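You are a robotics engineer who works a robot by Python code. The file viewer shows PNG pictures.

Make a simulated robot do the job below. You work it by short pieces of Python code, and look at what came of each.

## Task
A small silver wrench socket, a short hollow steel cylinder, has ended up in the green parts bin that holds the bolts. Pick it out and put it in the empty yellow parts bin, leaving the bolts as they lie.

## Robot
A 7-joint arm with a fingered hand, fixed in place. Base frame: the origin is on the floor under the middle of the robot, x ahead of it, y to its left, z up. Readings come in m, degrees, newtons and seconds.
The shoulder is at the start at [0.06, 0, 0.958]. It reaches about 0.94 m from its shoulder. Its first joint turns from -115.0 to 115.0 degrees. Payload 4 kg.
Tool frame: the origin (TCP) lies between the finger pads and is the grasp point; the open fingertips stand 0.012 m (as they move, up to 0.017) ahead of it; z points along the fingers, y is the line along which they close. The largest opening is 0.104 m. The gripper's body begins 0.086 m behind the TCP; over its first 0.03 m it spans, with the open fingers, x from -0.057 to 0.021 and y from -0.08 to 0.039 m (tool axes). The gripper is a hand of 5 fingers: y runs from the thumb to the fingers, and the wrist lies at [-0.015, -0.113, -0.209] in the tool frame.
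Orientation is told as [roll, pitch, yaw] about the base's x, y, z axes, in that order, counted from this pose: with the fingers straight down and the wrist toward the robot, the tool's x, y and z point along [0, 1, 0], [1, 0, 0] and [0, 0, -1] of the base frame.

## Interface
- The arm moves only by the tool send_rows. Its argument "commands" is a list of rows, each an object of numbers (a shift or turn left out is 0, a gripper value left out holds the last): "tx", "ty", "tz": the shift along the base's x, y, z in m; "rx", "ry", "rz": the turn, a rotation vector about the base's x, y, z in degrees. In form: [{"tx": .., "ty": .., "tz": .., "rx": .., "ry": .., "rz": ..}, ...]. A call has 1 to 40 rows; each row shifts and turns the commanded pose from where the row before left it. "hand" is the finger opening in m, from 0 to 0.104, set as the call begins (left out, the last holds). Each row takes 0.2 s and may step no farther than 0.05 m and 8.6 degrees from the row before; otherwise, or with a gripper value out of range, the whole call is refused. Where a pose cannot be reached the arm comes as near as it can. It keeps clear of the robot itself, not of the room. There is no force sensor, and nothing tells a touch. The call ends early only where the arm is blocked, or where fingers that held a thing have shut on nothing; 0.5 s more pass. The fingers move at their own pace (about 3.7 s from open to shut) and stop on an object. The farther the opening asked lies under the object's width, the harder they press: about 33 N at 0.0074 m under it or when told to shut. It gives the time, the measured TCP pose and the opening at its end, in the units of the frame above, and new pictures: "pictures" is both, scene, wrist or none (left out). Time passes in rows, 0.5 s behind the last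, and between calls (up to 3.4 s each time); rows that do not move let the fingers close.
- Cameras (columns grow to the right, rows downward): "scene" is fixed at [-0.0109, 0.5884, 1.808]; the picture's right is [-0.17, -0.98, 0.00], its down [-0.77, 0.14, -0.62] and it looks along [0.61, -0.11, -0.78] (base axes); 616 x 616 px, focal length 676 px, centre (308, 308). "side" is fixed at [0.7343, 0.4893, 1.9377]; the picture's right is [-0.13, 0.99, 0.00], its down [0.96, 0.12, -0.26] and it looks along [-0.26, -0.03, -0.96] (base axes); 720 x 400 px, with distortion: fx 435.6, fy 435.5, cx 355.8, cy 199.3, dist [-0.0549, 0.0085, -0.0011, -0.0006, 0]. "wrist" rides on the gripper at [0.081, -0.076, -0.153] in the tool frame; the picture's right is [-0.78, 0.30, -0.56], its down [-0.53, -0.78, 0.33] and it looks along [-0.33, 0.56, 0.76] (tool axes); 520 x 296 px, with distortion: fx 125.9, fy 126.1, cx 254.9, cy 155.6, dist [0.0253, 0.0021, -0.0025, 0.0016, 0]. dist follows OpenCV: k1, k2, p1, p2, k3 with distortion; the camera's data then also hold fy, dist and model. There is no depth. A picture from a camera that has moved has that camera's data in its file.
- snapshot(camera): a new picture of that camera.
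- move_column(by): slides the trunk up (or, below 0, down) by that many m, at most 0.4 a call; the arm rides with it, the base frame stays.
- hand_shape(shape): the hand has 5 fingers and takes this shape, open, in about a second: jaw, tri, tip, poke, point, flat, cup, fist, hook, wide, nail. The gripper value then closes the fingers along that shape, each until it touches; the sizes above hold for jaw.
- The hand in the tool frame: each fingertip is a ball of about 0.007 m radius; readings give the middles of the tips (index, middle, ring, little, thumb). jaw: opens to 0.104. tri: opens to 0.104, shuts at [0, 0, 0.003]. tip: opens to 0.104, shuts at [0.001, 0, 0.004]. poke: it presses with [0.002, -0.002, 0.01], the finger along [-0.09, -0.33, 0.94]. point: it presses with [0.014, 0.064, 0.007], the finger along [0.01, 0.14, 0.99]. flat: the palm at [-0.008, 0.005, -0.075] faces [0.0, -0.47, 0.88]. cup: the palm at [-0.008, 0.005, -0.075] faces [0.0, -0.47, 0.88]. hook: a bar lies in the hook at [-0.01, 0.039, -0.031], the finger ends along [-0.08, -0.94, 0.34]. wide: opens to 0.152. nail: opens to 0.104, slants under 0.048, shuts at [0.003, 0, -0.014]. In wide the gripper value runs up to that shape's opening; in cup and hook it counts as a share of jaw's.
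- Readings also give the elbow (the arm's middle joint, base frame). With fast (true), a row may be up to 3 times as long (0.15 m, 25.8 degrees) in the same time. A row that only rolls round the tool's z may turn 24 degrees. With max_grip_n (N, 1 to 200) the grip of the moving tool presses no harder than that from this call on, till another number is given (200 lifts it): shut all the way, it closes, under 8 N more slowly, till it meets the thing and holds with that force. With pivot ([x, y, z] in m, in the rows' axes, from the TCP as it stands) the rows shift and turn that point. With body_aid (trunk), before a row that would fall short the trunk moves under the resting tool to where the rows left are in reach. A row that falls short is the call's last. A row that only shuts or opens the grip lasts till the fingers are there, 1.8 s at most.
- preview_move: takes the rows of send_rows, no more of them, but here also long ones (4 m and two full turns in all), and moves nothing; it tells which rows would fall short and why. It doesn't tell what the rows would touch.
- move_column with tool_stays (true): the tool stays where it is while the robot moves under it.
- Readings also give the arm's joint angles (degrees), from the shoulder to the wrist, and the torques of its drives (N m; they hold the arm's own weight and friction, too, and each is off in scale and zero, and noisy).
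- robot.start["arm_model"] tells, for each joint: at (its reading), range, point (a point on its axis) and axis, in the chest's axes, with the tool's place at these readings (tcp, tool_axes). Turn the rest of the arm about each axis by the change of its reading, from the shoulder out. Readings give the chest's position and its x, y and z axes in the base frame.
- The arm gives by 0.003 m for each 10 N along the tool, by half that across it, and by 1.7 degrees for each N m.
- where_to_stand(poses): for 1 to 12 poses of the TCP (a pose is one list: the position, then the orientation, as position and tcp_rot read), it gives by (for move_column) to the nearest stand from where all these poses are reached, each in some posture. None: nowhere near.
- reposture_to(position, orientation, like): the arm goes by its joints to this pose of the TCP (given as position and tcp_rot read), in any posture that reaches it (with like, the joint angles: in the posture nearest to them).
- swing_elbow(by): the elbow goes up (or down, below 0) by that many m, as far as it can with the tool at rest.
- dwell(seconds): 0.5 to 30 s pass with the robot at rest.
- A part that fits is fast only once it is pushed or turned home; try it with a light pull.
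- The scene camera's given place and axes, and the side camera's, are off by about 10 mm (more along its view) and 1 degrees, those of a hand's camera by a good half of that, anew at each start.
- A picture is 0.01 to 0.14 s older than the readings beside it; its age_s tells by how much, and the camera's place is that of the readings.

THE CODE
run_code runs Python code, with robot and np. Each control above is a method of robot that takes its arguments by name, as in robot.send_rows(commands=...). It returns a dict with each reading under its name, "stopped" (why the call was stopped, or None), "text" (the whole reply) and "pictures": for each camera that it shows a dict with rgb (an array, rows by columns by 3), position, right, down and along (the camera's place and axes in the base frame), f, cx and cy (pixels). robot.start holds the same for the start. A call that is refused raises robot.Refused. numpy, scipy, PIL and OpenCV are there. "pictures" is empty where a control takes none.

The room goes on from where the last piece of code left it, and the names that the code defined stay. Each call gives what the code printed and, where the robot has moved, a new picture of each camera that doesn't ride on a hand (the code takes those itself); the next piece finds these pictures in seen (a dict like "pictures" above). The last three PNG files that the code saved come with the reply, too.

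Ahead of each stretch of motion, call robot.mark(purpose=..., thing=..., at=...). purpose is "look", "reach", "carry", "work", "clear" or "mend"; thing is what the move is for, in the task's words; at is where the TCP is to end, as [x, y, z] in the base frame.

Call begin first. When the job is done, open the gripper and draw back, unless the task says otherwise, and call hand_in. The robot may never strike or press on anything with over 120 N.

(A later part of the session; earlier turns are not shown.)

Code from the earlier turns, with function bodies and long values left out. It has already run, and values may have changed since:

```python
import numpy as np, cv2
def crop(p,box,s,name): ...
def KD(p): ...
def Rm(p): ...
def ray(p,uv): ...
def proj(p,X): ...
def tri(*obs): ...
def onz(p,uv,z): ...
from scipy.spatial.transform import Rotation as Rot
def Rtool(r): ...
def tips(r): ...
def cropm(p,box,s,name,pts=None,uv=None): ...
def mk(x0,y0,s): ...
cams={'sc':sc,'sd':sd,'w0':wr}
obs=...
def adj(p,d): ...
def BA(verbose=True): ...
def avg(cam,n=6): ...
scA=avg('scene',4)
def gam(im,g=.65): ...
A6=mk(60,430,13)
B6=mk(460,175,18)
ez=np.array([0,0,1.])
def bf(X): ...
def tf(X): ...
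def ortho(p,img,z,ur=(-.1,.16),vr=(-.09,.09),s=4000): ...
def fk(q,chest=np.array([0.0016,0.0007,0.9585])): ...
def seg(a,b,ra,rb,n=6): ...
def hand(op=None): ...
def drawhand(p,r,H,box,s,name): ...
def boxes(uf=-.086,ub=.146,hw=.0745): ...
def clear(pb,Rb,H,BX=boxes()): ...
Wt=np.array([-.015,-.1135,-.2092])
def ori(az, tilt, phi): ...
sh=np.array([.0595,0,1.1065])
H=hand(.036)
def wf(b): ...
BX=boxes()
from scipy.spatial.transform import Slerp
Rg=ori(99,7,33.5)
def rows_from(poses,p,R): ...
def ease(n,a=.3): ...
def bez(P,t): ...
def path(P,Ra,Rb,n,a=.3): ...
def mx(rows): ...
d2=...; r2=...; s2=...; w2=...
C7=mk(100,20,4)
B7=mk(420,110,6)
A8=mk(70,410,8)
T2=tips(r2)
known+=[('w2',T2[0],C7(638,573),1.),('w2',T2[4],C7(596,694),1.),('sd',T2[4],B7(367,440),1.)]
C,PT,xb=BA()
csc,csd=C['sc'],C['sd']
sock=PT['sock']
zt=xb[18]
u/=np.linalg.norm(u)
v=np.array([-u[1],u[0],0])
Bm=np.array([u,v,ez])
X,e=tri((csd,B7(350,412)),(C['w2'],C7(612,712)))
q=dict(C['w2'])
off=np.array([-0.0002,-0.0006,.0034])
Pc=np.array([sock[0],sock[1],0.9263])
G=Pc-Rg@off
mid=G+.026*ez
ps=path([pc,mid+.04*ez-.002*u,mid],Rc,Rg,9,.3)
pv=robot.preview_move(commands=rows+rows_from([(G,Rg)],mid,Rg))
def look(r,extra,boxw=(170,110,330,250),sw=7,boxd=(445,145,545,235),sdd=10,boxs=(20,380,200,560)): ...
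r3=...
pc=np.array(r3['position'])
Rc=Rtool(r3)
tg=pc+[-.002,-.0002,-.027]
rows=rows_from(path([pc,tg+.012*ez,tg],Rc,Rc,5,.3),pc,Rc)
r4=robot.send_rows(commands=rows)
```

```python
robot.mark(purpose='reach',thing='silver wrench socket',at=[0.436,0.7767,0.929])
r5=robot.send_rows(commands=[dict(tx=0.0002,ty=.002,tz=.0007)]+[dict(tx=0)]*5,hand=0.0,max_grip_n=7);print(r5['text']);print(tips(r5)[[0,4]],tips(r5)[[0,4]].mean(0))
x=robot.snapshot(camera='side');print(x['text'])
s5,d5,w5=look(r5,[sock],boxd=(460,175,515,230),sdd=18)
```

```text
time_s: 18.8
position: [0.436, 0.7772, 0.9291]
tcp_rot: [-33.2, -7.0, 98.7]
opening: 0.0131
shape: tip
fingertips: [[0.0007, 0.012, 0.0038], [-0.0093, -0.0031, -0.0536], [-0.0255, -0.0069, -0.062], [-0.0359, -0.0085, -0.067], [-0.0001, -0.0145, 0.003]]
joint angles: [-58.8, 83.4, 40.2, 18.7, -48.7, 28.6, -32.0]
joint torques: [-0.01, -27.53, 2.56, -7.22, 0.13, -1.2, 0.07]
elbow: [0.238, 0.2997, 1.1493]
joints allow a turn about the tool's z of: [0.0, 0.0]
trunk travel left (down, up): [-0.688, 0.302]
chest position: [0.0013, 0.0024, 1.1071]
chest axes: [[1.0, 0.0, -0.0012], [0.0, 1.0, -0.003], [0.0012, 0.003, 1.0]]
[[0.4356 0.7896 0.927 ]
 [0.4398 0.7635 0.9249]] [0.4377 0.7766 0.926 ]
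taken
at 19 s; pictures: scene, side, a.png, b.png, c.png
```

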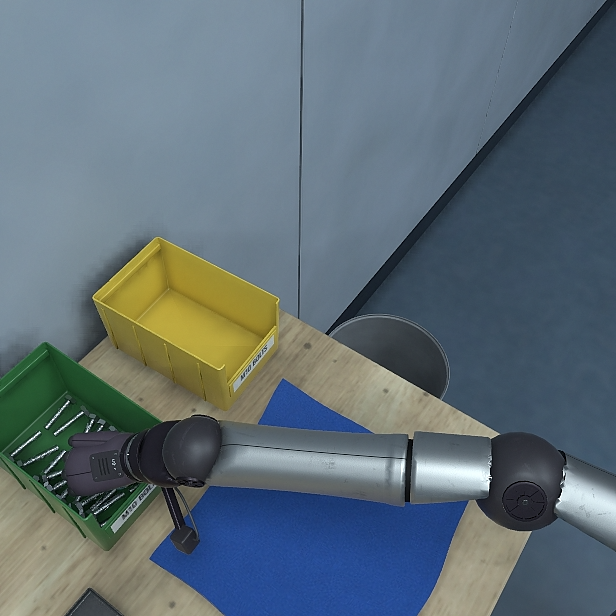

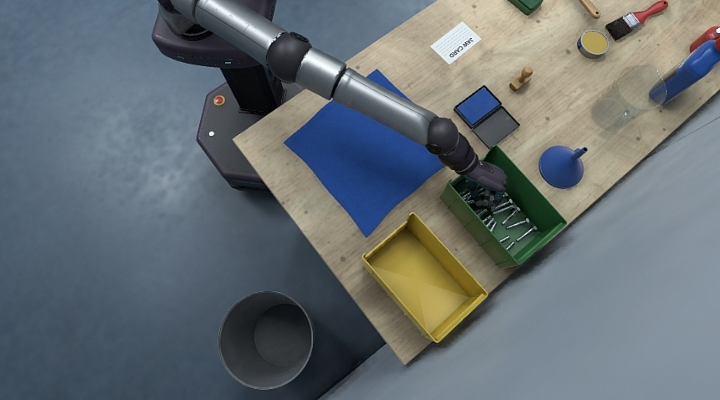

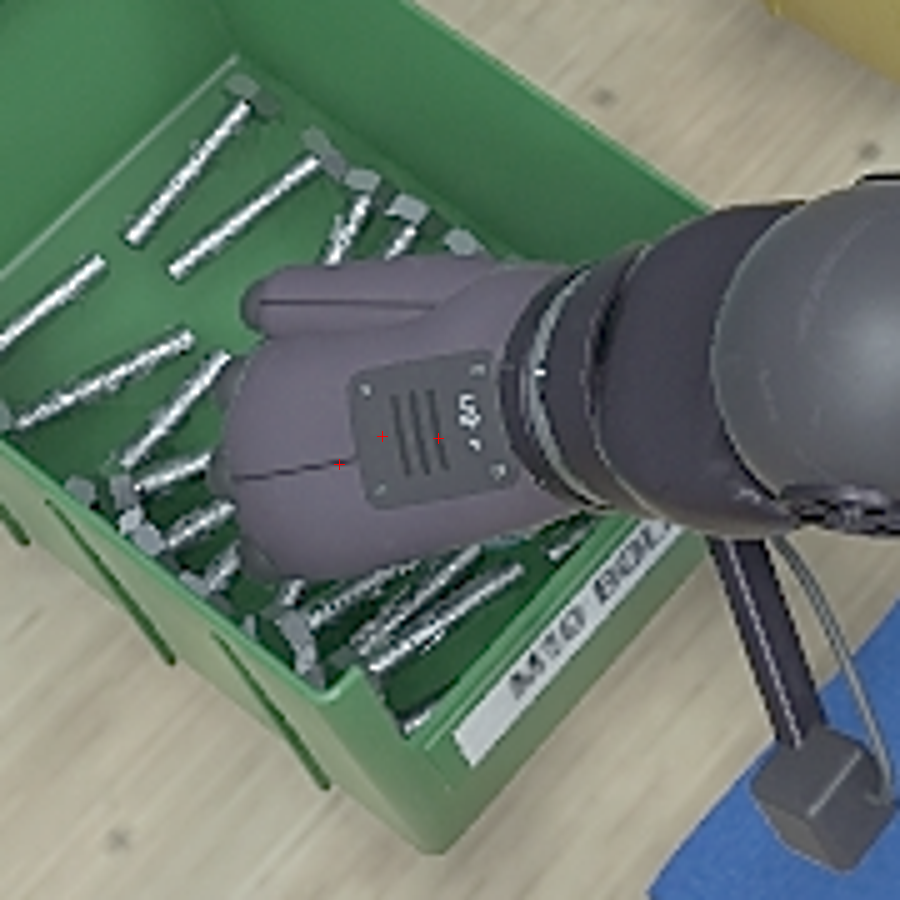

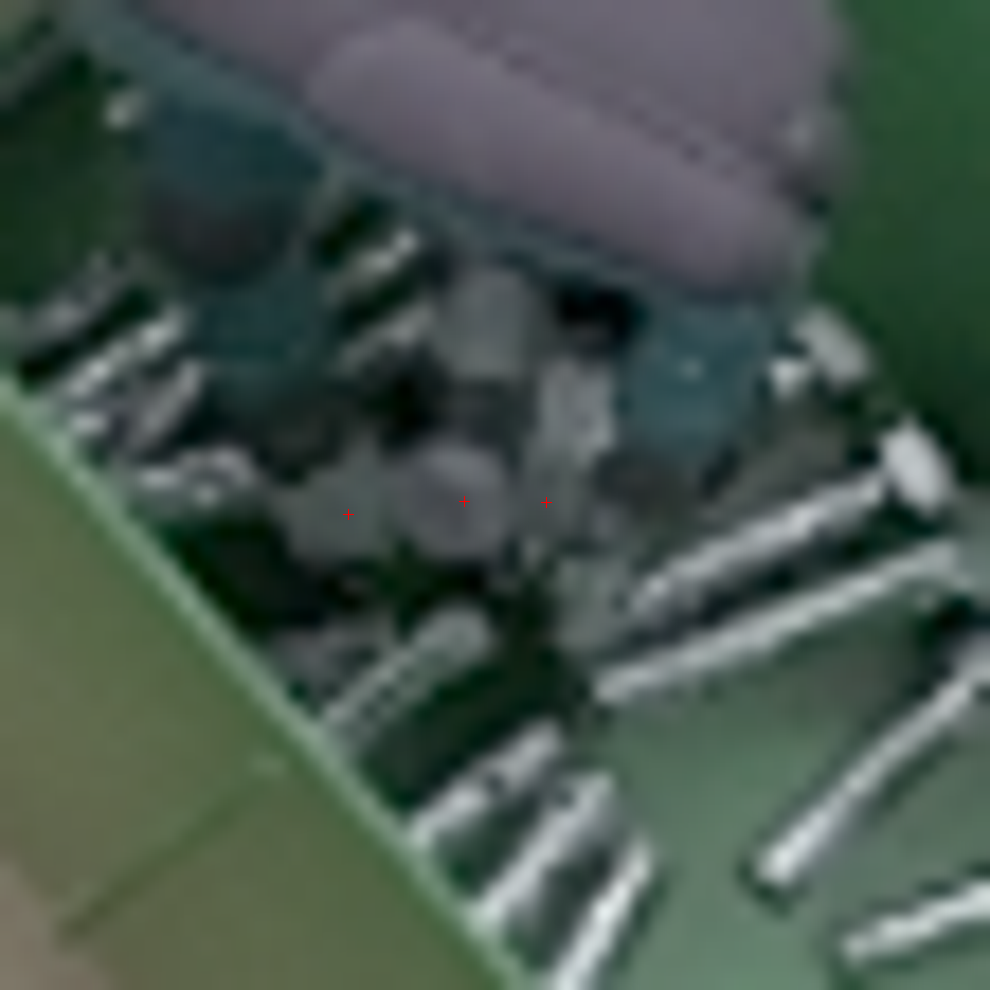

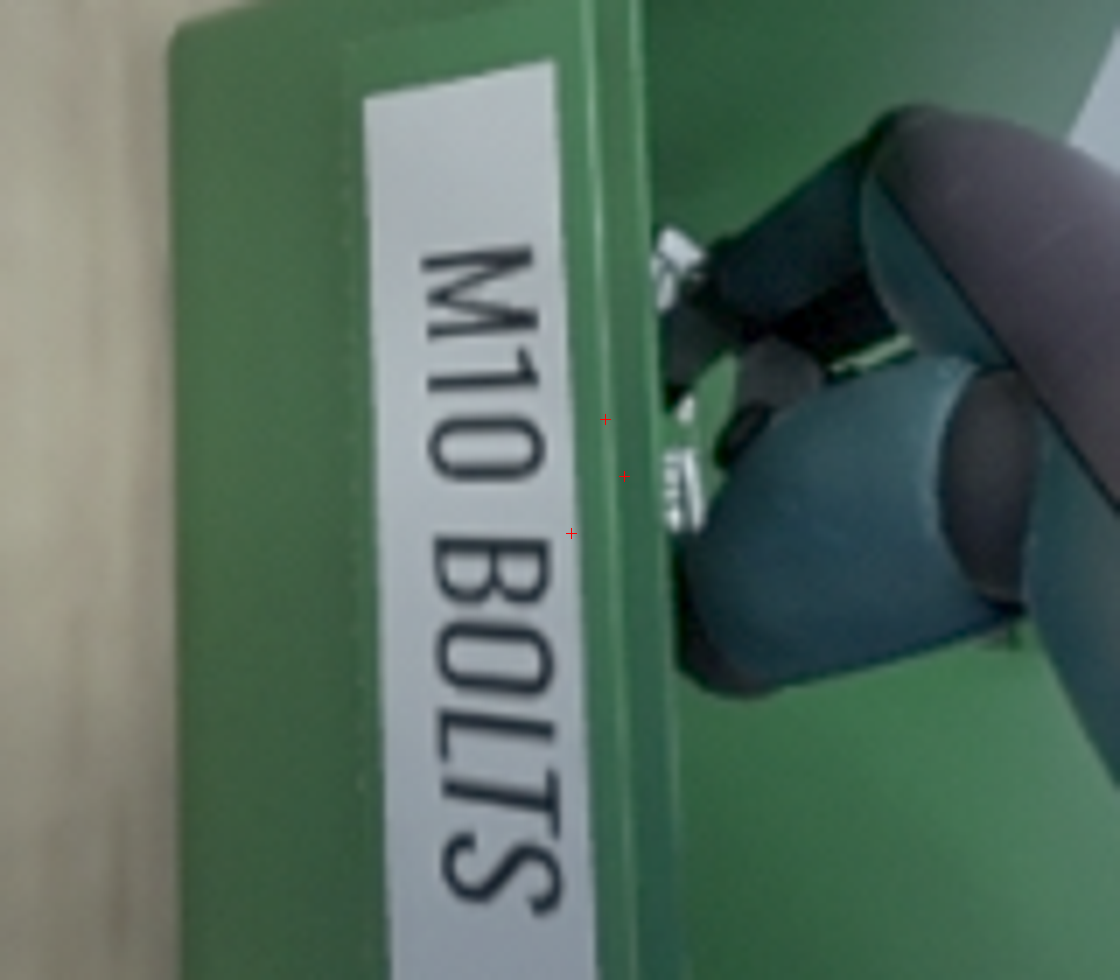

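```python
pc=np.array(r5['position']);Rc=Rtool(r5)
tg=pc+.055*ez-.004*u
rows=rows_from(path([pc,pc+.035*ez,tg],Rc,Rc,8,.35),pc,Rc)
robot.mark(purpose='carry',thing='silver wrench socket',at=[float(x) for x in tg])
r6=robot.send_rows(commands=rows);print(r6['text']);print(tips(r6)[[0,4]],tips(r6)[[0,4]].mean(0))
s6,d6,w6=look(r6,[sock+np.array(r6['position'])-pc],boxw=(205,135,295,215),sw=12,boxd=(460,170,515,225),sdd=18)
```

```text
time_s: 20.8
position: [0.4331, 0.7759, 0.985]
tcp_rot: [-33.3, -7.0, 98.7]
opening: 0.0132
shape: tip
fingertips: [[0.0007, 0.012, 0.0038], [-0.0088, -0.0018, -0.0588], [-0.0246, -0.0043, -0.0663], [-0.0371, -0.0052, -0.0713], [0.0006, -0.0149, 0.0025]]
joint angles: [-58.6, 78.3, 40.2, 20.0, -47.6, 32.6, -32.1]
joint torques: [1.15, -26.7, 2.94, -7.52, 0.16, -1.04, 0.0]
elbow: [0.2365, 0.2915, 1.1765]
joints allow a turn about the tool's z of: [0.0, 0.0]
trunk travel left (down, up): [-0.688, 0.302]
chest position: [0.0013, 0.0023, 1.1072]
chest axes: [[1.0, 0.0, -0.0012], [0.0, 1.0, -0.003], [0.0012, 0.003, 1.0]]
[[0.4327 0.7883 0.9829]
 [0.4362 0.7617 0.9808]] [0.4344 0.775  0.9819]
at 21 s; pictures: scene, side, a.png, b.png, c.png
```

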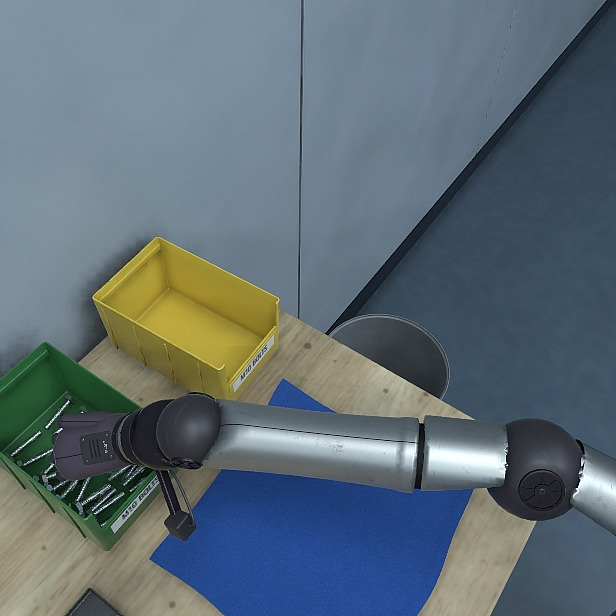

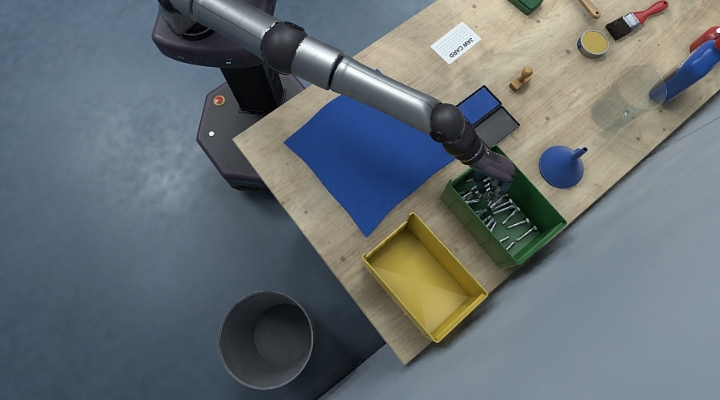

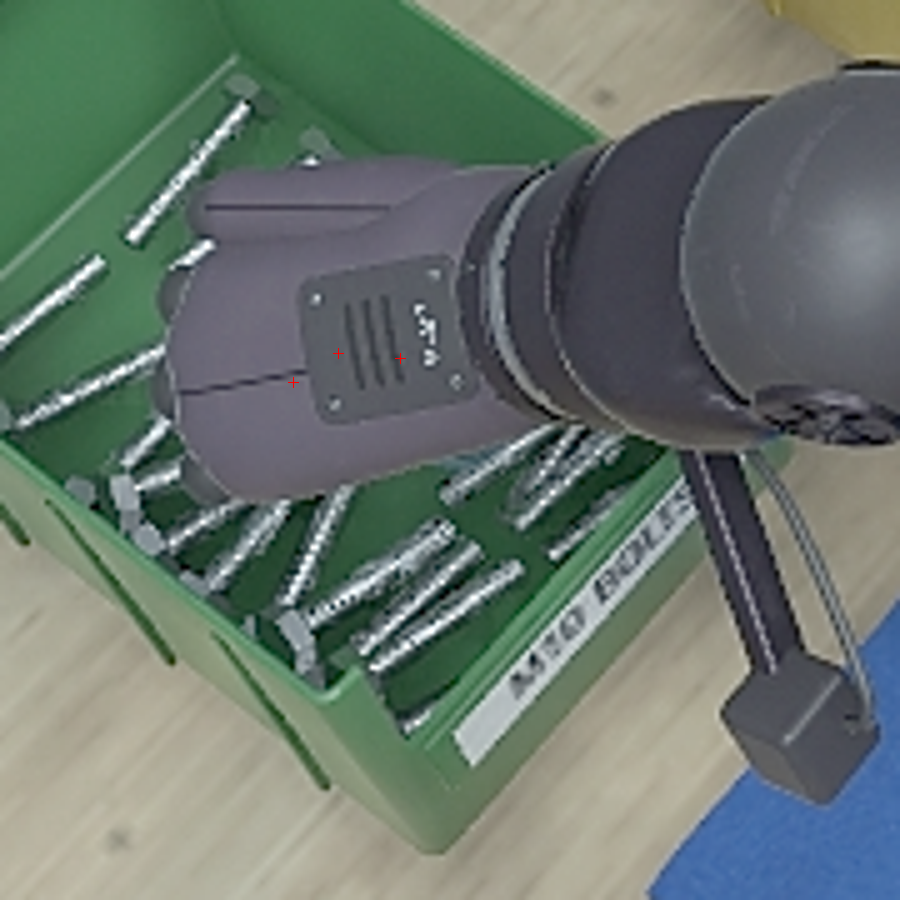

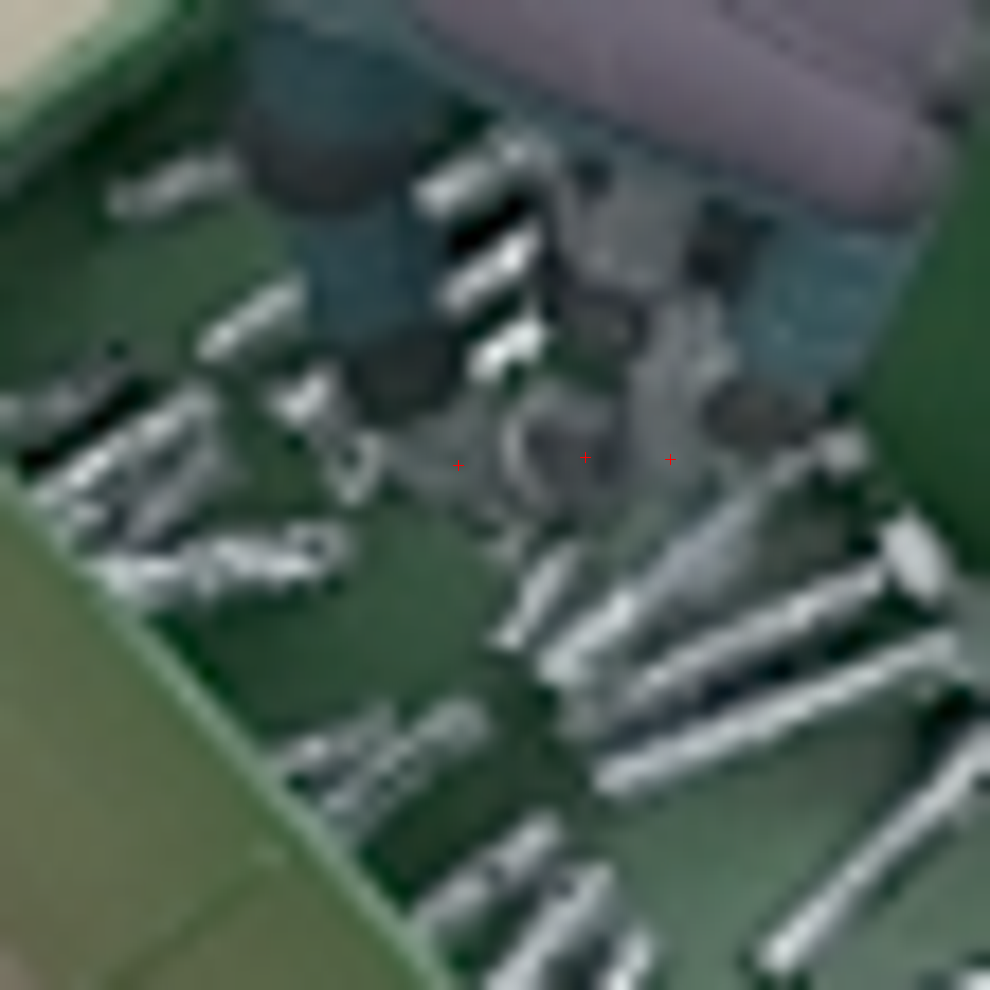

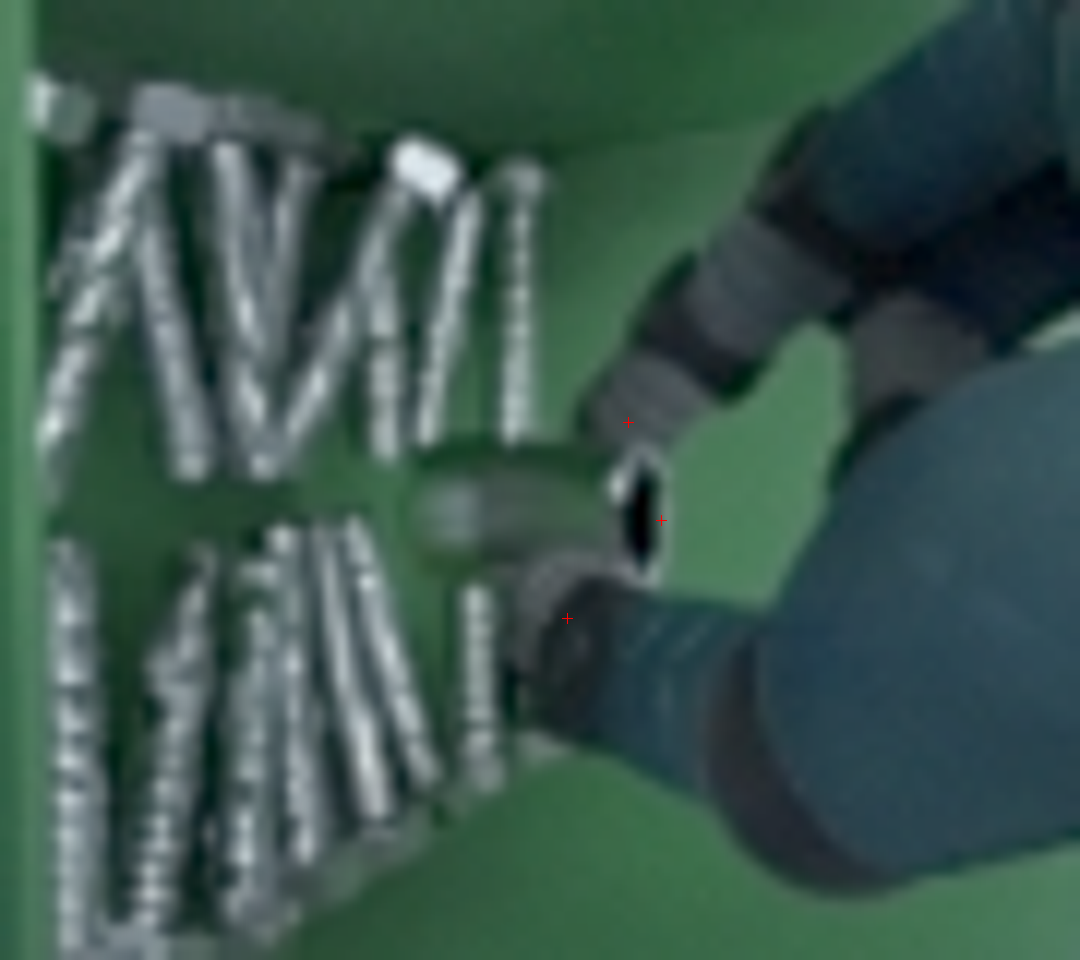

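```python
C9=mk(205,135,12);B9=mk(460,170,18)
top,e=tri((w6,C9(642,513)),(d6,B9(563,455)));print('top rel TCP',top-r6['position'],e,'at grasp',sock-r5['position'])
for L in (.024,.026,.028,.03):print(L,(proj(w6,top-L*ez)[0]+.5-[205,135])*12)
uy=(PT['yBR']+PT['yBL']-PT['yFR']-PT['yFL']);uy[2]=0;uy/=np.linalg.norm(uy);vy=np.array([-uy[1],uy[0],0]);By=np.array([uy,vy,ez])
oy=(PT['yFR']+PT['yFL'])/2+.0847*uy;oy[2]=zt
def yf(X):return (np.array(X)-oy)@By.T
res=[]
for du in (0,.01,.02,.03,.04):
  for dv in (-.02,-.01,0,.01):
    for az in range(70,106,3):
        R=ori(az,7,33.3);g=oy+du*uy+dv*vy;g[2]=.929
        c=clear(yf(g),By@R,H,BX);res.append((c[0][0],du,dv,az,round(float(np.linalg.norm(g+R@Wt-sh)),3),c[:2]))
res.sort(reverse=True)
for x in res[:8]:print(x)
```

```text
top rel TCP [ 0.0015 -0.0016  0.0021] [0.0011, 0.0011] at grasp [ 0.0027 -0.0004  0.0043]
0.024 [458.9677 521.9698]
0.026 [444.8011 522.0278]
0.028 [430.7478 522.0858]
0.03 [416.8063 522.1439]
(0.0201, 0.03, -0.02, 79, 0.687, [(0.0201, 'index', 'L'), (0.0207, 'palm', 'L')])
(0.0201, 0.02, -0.02, 79, 0.677, [(0.0201, 'index', 'L'), (0.0207, 'palm', 'L')])
(0.0197, 0.02, -0.02, 76, 0.678, [(0.0197, 'index', 'L'), (0.0202, 'palm', 'L')])
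(0.0197, 0.01, -0.02, 76, 0.668, [(0.0197, 'index', 'L'), (0.0202, 'palm', 'L')])
(0.0194, 0.01, -0.02, 79, 0.667, [(0.0194, 'thumb', 'F'), (0.0201, 'index', 'L')])
(0.0193, 0.02, -0.02, 73, 0.679, [(0.0193, 'index', 'L'), (0.0199, 'palm', 'L')])
(0.0193, 0.01, -0.02, 73, 0.669, [(0.0193, 'index', 'L'), (0.0199, 'palm', 'L')])
(0.0181, 0.03, -0.02, 82, 0.686, [(0.0181, 'wrist', 'fR'), (0.0208, 'index', 'L')])
at 21 s; pictures: none, as the robot has not moved
```

```python
pc=np.array(r6['position']);Rc=Rtool(r6)
Rp=Rot.from_euler('z',-18.7,degrees=True).as_matrix()@Rc
Gp=oy+.02*uy-.016*vy;Gp[2]=.9298
hov=Gp+.015*ez
Hs=dict(hand(.016));Hs['sock']=np.array([np.r_[(np.array([.0015,-.0016,z]))@Rc,.012] for z in (-.005,-.012,-.019)])
ctrl=[pc,pc+.11*ez-.004*u,pc+.15*ez-.02*u,hov+.19*ez-.02*uy,hov+.15*ez,hov]
tt=np.linspace(0,1,400);Q=np.array([bez(ctrl,t) for t in tt]);sl=np.r_[0,np.cumsum(np.linalg.norm(np.diff(Q,axis=0),axis=1))];sl/=sl[-1]
SL=Slerp([0,1],Rot.from_matrix([Rc,Rp]));dxy=(hov-pc)[:2]
ps=[]
for s in ease(26,.25):
    p=bez(ctrl,np.interp(s,sl,tt));f=float(np.clip((p-pc)[:2]@dxy/(dxy@dxy),0,1));ps.append((p,SL(f).as_matrix()))
for p,R in ps[::2]:print(p,round(float(np.linalg.norm(p+R@Wt-sh)),3),clear(bf(p),Bm@R,Hs,BX)[0],clear(yf(p),By@R,Hs,BX)[0])
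mc=min(min(clear(bf(p),Bm@R,Hs,BX)[0][0],clear(yf(p),By@R,Hs,BX)[0][0]) for p,R in ps[4:])
rows=rows_from(ps,pc,Rc);print(mx(rows),mc)
pv=robot.preview_move(commands=rows+rows_from([(Gp,Rp)],hov,Rp));print(pv['text'])
if 'every row is in reach' in pv['text'] and mc>.008:
    robot.mark(purpose='carry',thing='silver wrench socket',at=[float(x) for x in Gp])
    r7=robot.send_rows(commands=rows);print(r7['text'])
    s7,d7,w7=look(r7,[np.array(r7['position'])+[.001,-.002,.002]],boxw=(195,125,305,225),sw=10,boxd=(380,225,460,305),sdd=12,boxs=(120,250,300,430))
```

```text
[0.4331 0.7759 0.9868] 0.694 (0.01, 'index', 'L') (0.1383, 'wrist', 'L')
[0.4326 0.7753 1.0016] 0.694 (0.0134, 'index', 'L') (0.145, 'wrist', 'L')
[0.4327 0.7728 1.031 ] 0.695 (0.0323, 'index', 'L') (0.15, 'thumb', 'L')
[0.4418 0.7601 1.0719] 0.695 (0.0475, 'sock', 'R') (0.1431, 'thumb', 'L')
[0.4694 0.7333 1.0996] 0.69 (0.0425, 'sock', 'R') (0.117, 'sock', 'L')
[0.5049 0.7033 1.1106] 0.685 (0.0564, 'sock', 'R') (0.0834, 'sock', 'L')
[0.5427 0.6738 1.1107] 0.682 (0.0853, 'sock', 'R') (0.0556, 'sock', 'L')
[0.5806 0.6465 1.1005] 0.681 (0.1174, 'index', 'R') (0.0441, 'sock', 'L')
[0.6147 0.6244 1.0757] 0.68 (0.1293, 'index', 'R') (0.053, 'sock', 'L')
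[0.6356 0.6133 1.0345] 0.679 (0.1205, 'cam', 'R') (0.0433, 'index', 'L')
[0.6422 0.6112 0.9909] 0.677 (0.1029, 'cam', 'R') (0.025, 'index', 'L')
[0.6433 0.6112 0.9614] 0.677 (0.097, 'cam', 'R') (0.0163, 'index', 'L')
[0.6433 0.6113 0.9466] 0.676 (0.0965, 'cam', 'R') (0.0163, 'index', 'L')
(np.float64(0.02397721870365451), np.float64(1.6771476022402017)) 0.0163
every row is in reach
fingertips at the last pose, as now bent (base frame): [[0.647, 0.623, 0.927], [0.617, 0.607, 0.983], [0.626, 0.601, 0.997], [0.632, 0.598, 1.008], [0.641, 0.596, 0.925]]
time_s: 26.2
position: [0.6422, 0.6122, 0.9449]
tcp_rot: [-33.3, -6.8, 80.4]
opening: 0.0122
shape: tip
fingertips: [[0.0007, 0.012, 0.0038], [-0.0088, -0.0018, -0.0588], [-0.0246, -0.0043, -0.0663], [-0.0371, -0.0052, -0.0713], [0.0003, -0.0154, 0.0031]]
joint angles: [-37.6, 76.5, 36.9, 31.9, -54.2, 25.2, -21.3]
joint torques: [0.47, -26.16, 2.78, -6.64, 0.0, -1.13, -0.03]
elbow: [0.3281, 0.2082, 1.1886]
joints allow a turn about the tool's z of: [0.0, -20.0]
trunk travel left (down, up): [-0.688, 0.302]
chest position: [0.0022, 0.0017, 1.1082]
chest axes: [[1.0, 0.0, -0.0019], [0.0, 1.0, -0.0025], [0.0019, 0.0025, 1.0]]
at 26 s; pictures: scene, side, a.png, b.png, c.png
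```

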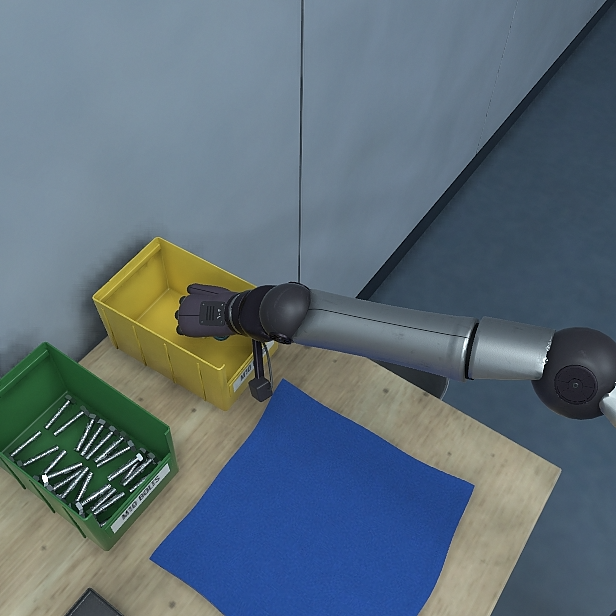

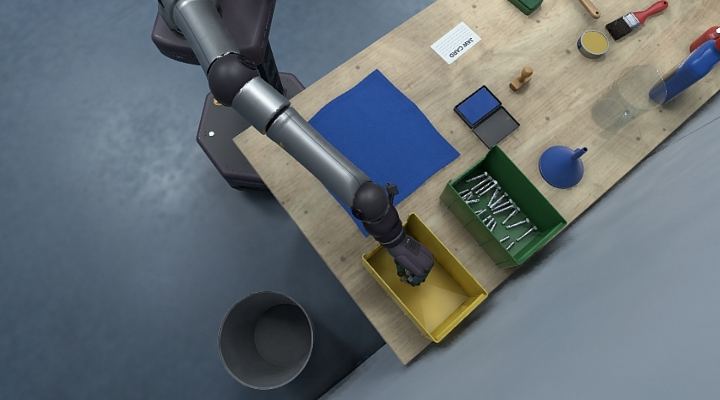

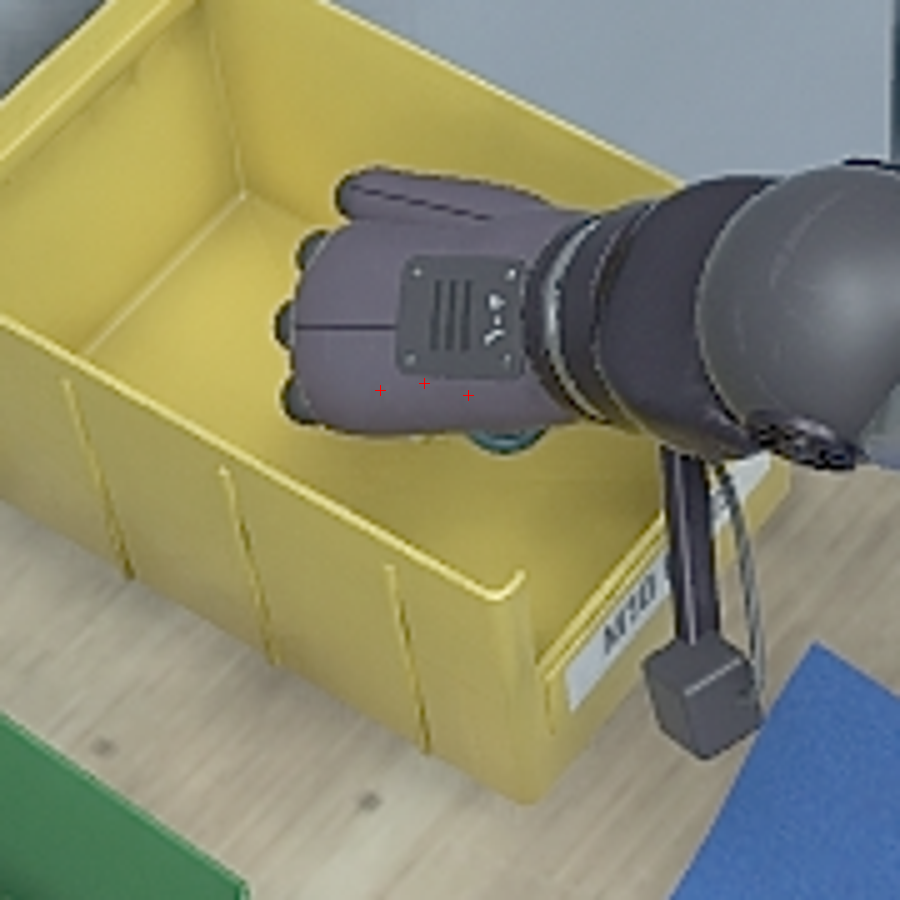

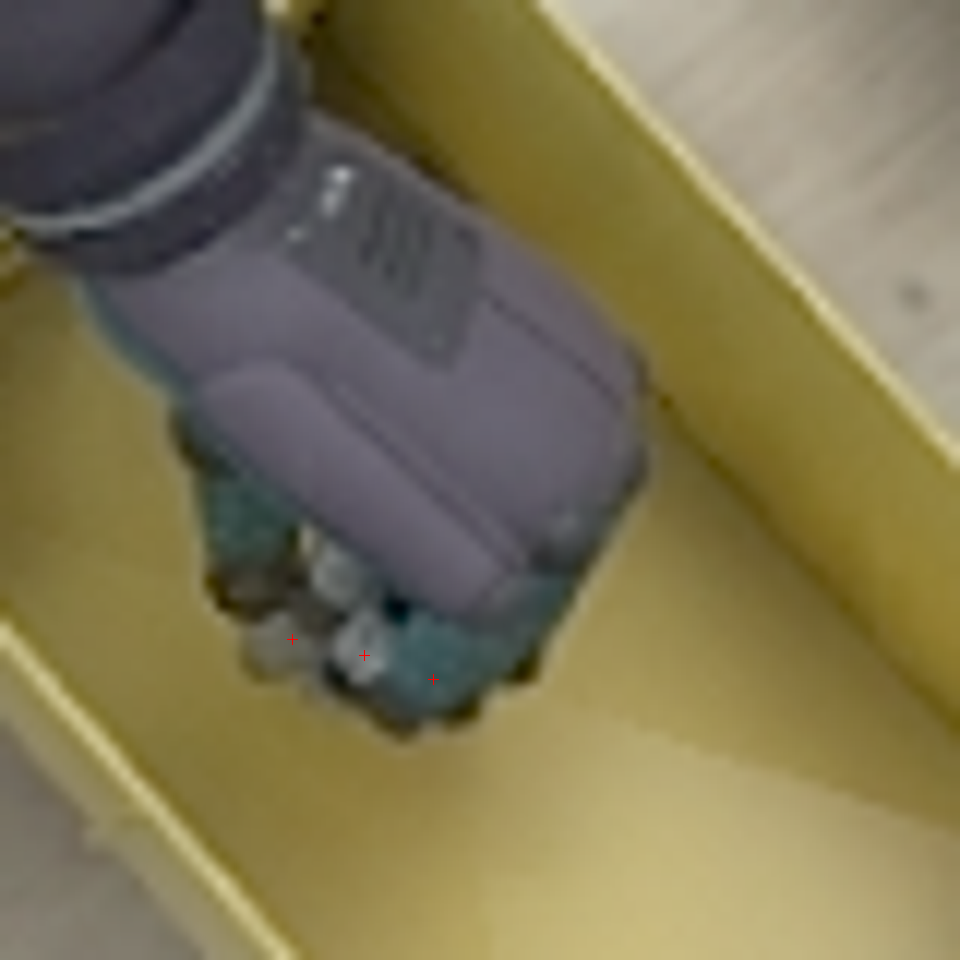

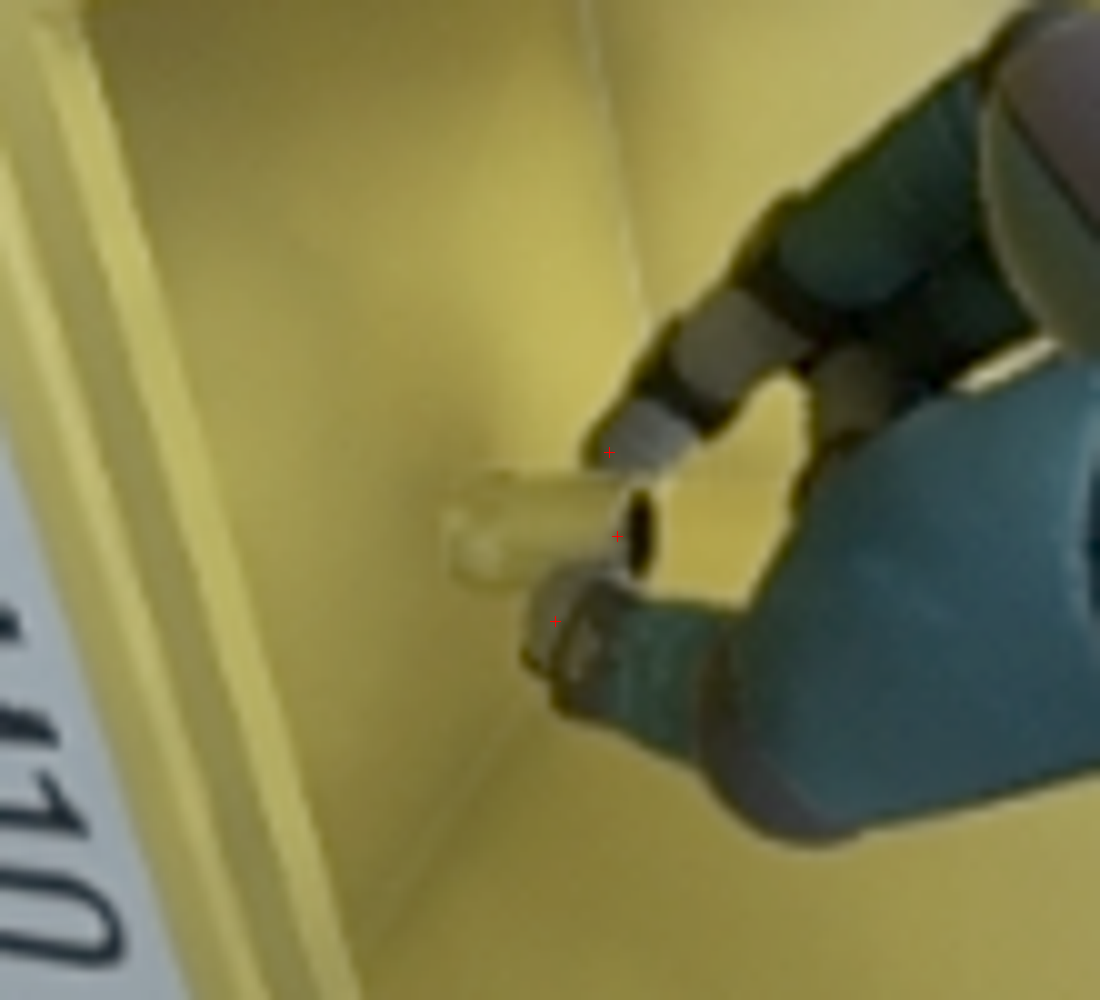

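```python
pc=np.array(r7['position']);Rc=Rtool(r7)
tg=pc-.0158*ez
robot.mark(purpose='carry',thing='silver wrench socket',at=[float(x) for x in tg])
r8=robot.send_rows(commands=[dict(tz=-z) for z in (.004,.005,.004,.002,.0008)]);print(r8['text'])
s8,d8,w8=look(r8,[],boxw=(195,125,305,225),sw=10,boxd=(380,225,460,305),sdd=12,boxs=(120,250,300,430))
```

```text
time_s: 27.8
position: [0.6434, 0.6111, 0.9296]
tcp_rot: [-33.3, -6.7, 80.4]
opening: 0.0128
shape: tip
fingertips: [[0.0007, 0.012, 0.0038], [-0.0088, -0.0018, -0.0588], [-0.0246, -0.0043, -0.0663], [-0.0371, -0.0052, -0.0713], [0.0012, -0.0146, 0.0025]]
joint angles: [-37.8, 77.7, 36.1, 31.9, -54.4, 23.9, -20.7]
joint torques: [0.18, -25.04, 3.23, -6.95, 0.19, -0.96, -0.03]
elbow: [0.3299, 0.2117, 1.1818]
joints allow a turn about the tool's z of: [0.0, 0.0]
trunk travel left (down, up): [-0.688, 0.302]
chest position: [0.002, 0.0016, 1.1082]
chest axes: [[1.0, 0.0, -0.0018], [0.0, 1.0, -0.0024], [0.0018, 0.0024, 1.0]]
at 28 s; pictures: scene, side, a.png, b.png, c.png
```

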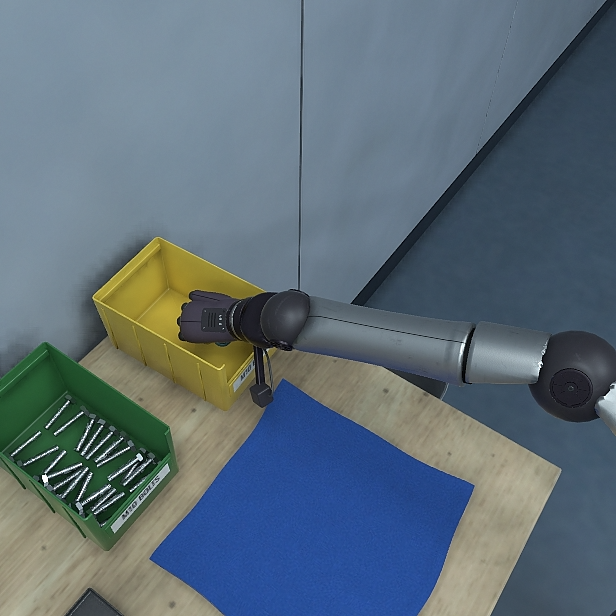

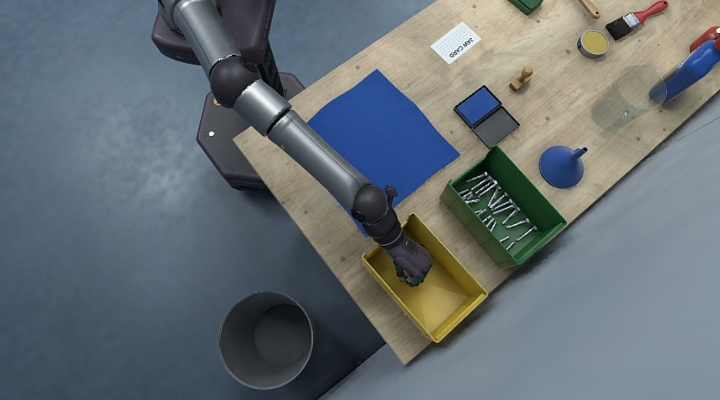

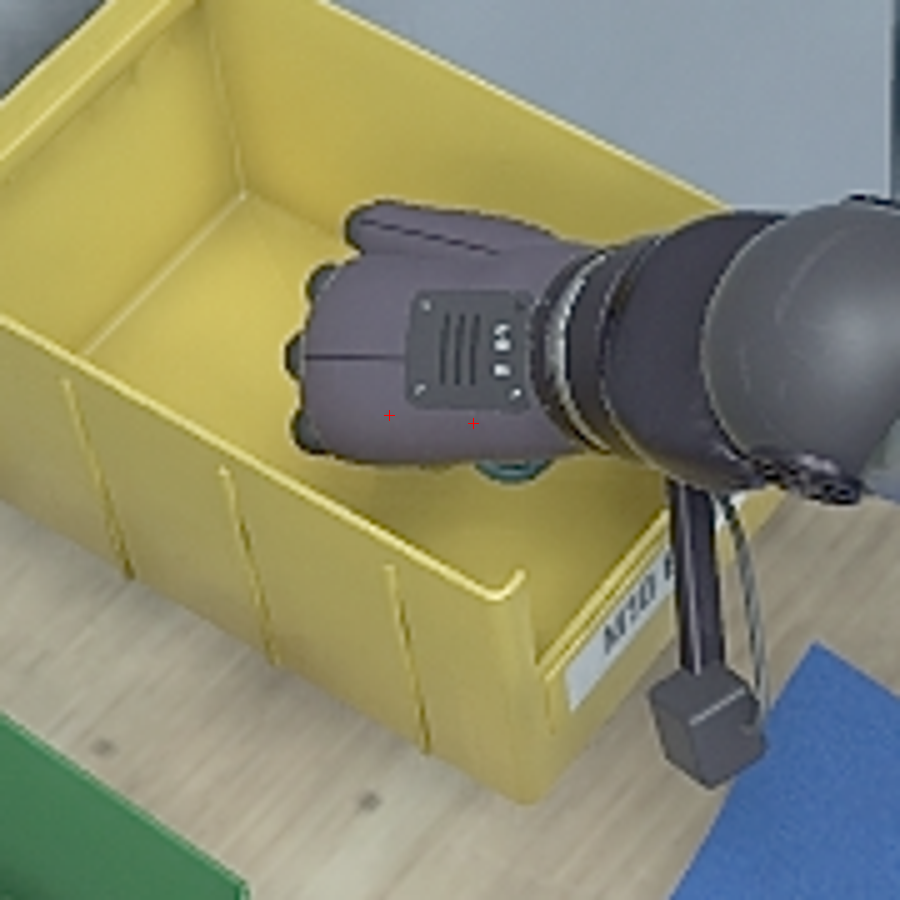

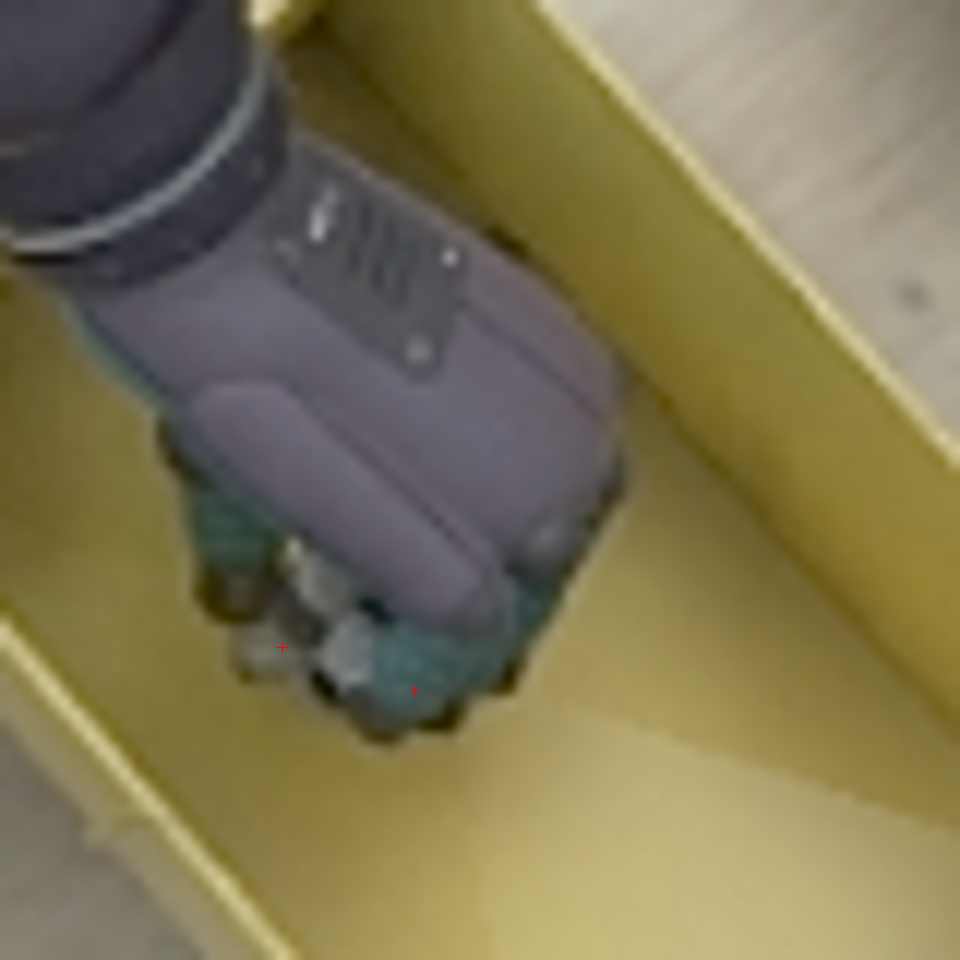

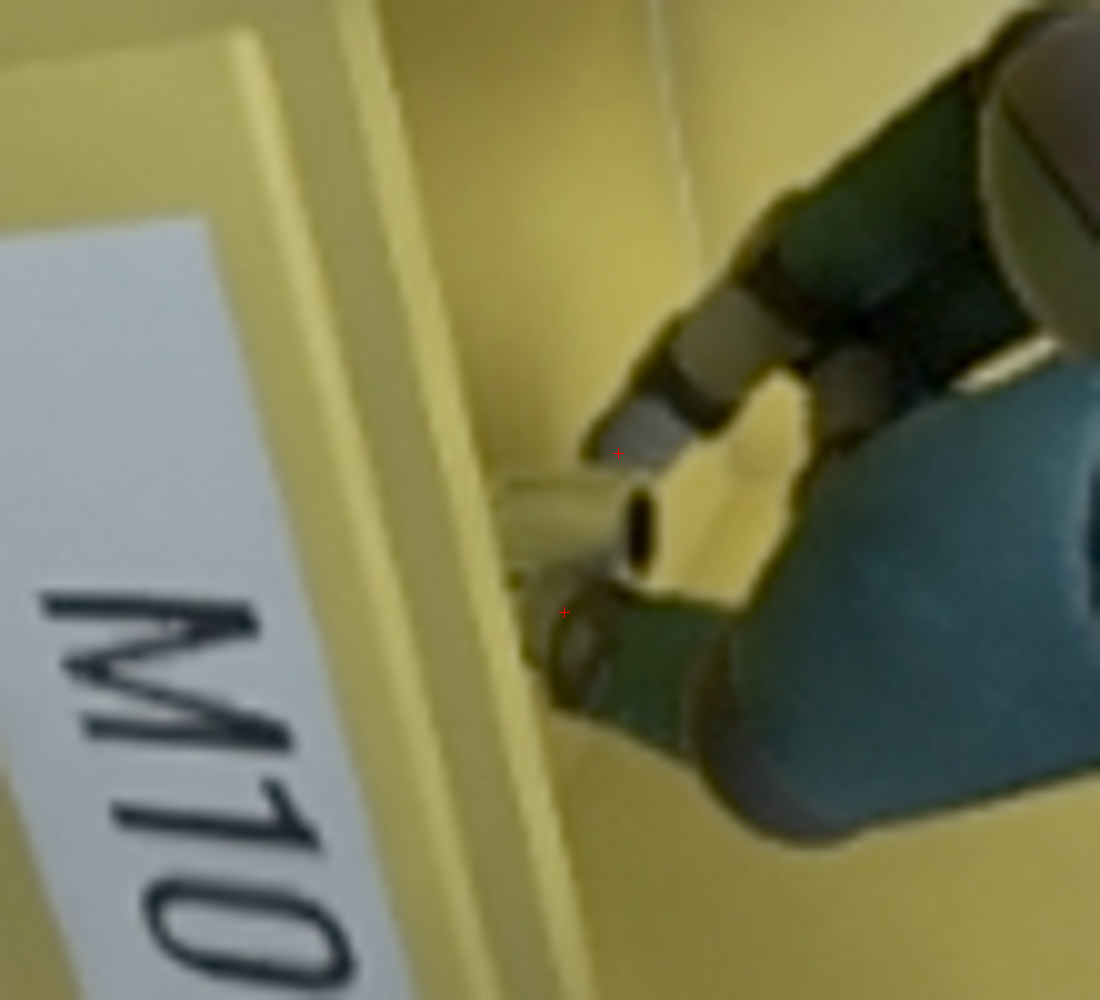

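```python
pc=np.array(r8['position']);Rc=Rtool(r8)
end=pc+.21*ez-.12*uy
ps=path([pc,pc+.12*ez,pc+.18*ez-.03*uy,end],Rc,Rc,13,.35)
print(min(clear(yf(p),By@R,hand(.04),BX)[0] for p,R in ps))
rows=rows_from(ps,pc,Rc);print(mx(rows))
pv=robot.preview_move(commands=rows);print(pv['text'])
robot.mark(purpose='clear',thing='silver wrench socket',at=[float(x) for x in end])
r9=robot.send_rows(commands=[dict(tz=0)],hand=0.04);print(r9['opening'],r9['stopped'])
if r9['opening']>.028 and 'every row is in reach' in pv['text']:
    r10=robot.send_rows(commands=rows);print(r10['text'])
    s10,d10,w10=look(r10,[],boxw=(120,80,320,270),sw=5,boxd=(350,200,500,350),sdd=6,boxs=(80,225,300,425))
    a=np.hstack([scA['rgb'][330:560,0:200],s10['rgb'][330:560,0:200]]);crop(a,(0,0,400,230),4,'a.png')
```

```text
(0.0164, 'index', 'L')
(np.float64(0.03217186707782868), np.float64(4.580928354583941e-15))
every row is in reach
fingertips at the last pose, as now bent (base frame): [[0.565, 0.534, 1.136], [0.536, 0.518, 1.192], [0.544, 0.513, 1.207], [0.551, 0.509, 1.217], [0.56, 0.508, 1.134]]
0.0401 None
time_s: 32.2
position: [0.5616, 0.5212, 1.1377]
tcp_rot: [-33.5, -6.8, 80.1]
opening: 0.0401
shape: tip
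fingertips: [[0.0005, 0.027, 0.004], [-0.0084, -0.004, -0.0469], [-0.0247, -0.0069, -0.0556], [-0.0356, -0.0073, -0.0615], [0.0, -0.0281, 0.003]]
joint angles: [-25.4, 42.1, 39.7, 66.2, -50.8, 29.2, -11.8]
joint torques: [0.7, -20.33, 4.26, -7.83, 0.06, -0.91, -0.12]
elbow: [0.2709, 0.102, 1.3687]
joints allow a turn about the tool's z of: [130.0, -60.0]
trunk travel left (down, up): [-0.688, 0.302]
chest position: [0.0008, 0.0024, 1.1092]
chest axes: [[1.0, 0.0, -0.0014], [0.0, 1.0, -0.0018], [0.0014, 0.0018, 1.0]]
at 32 s; pictures: scene, side, b.png, c.png, a.png
```

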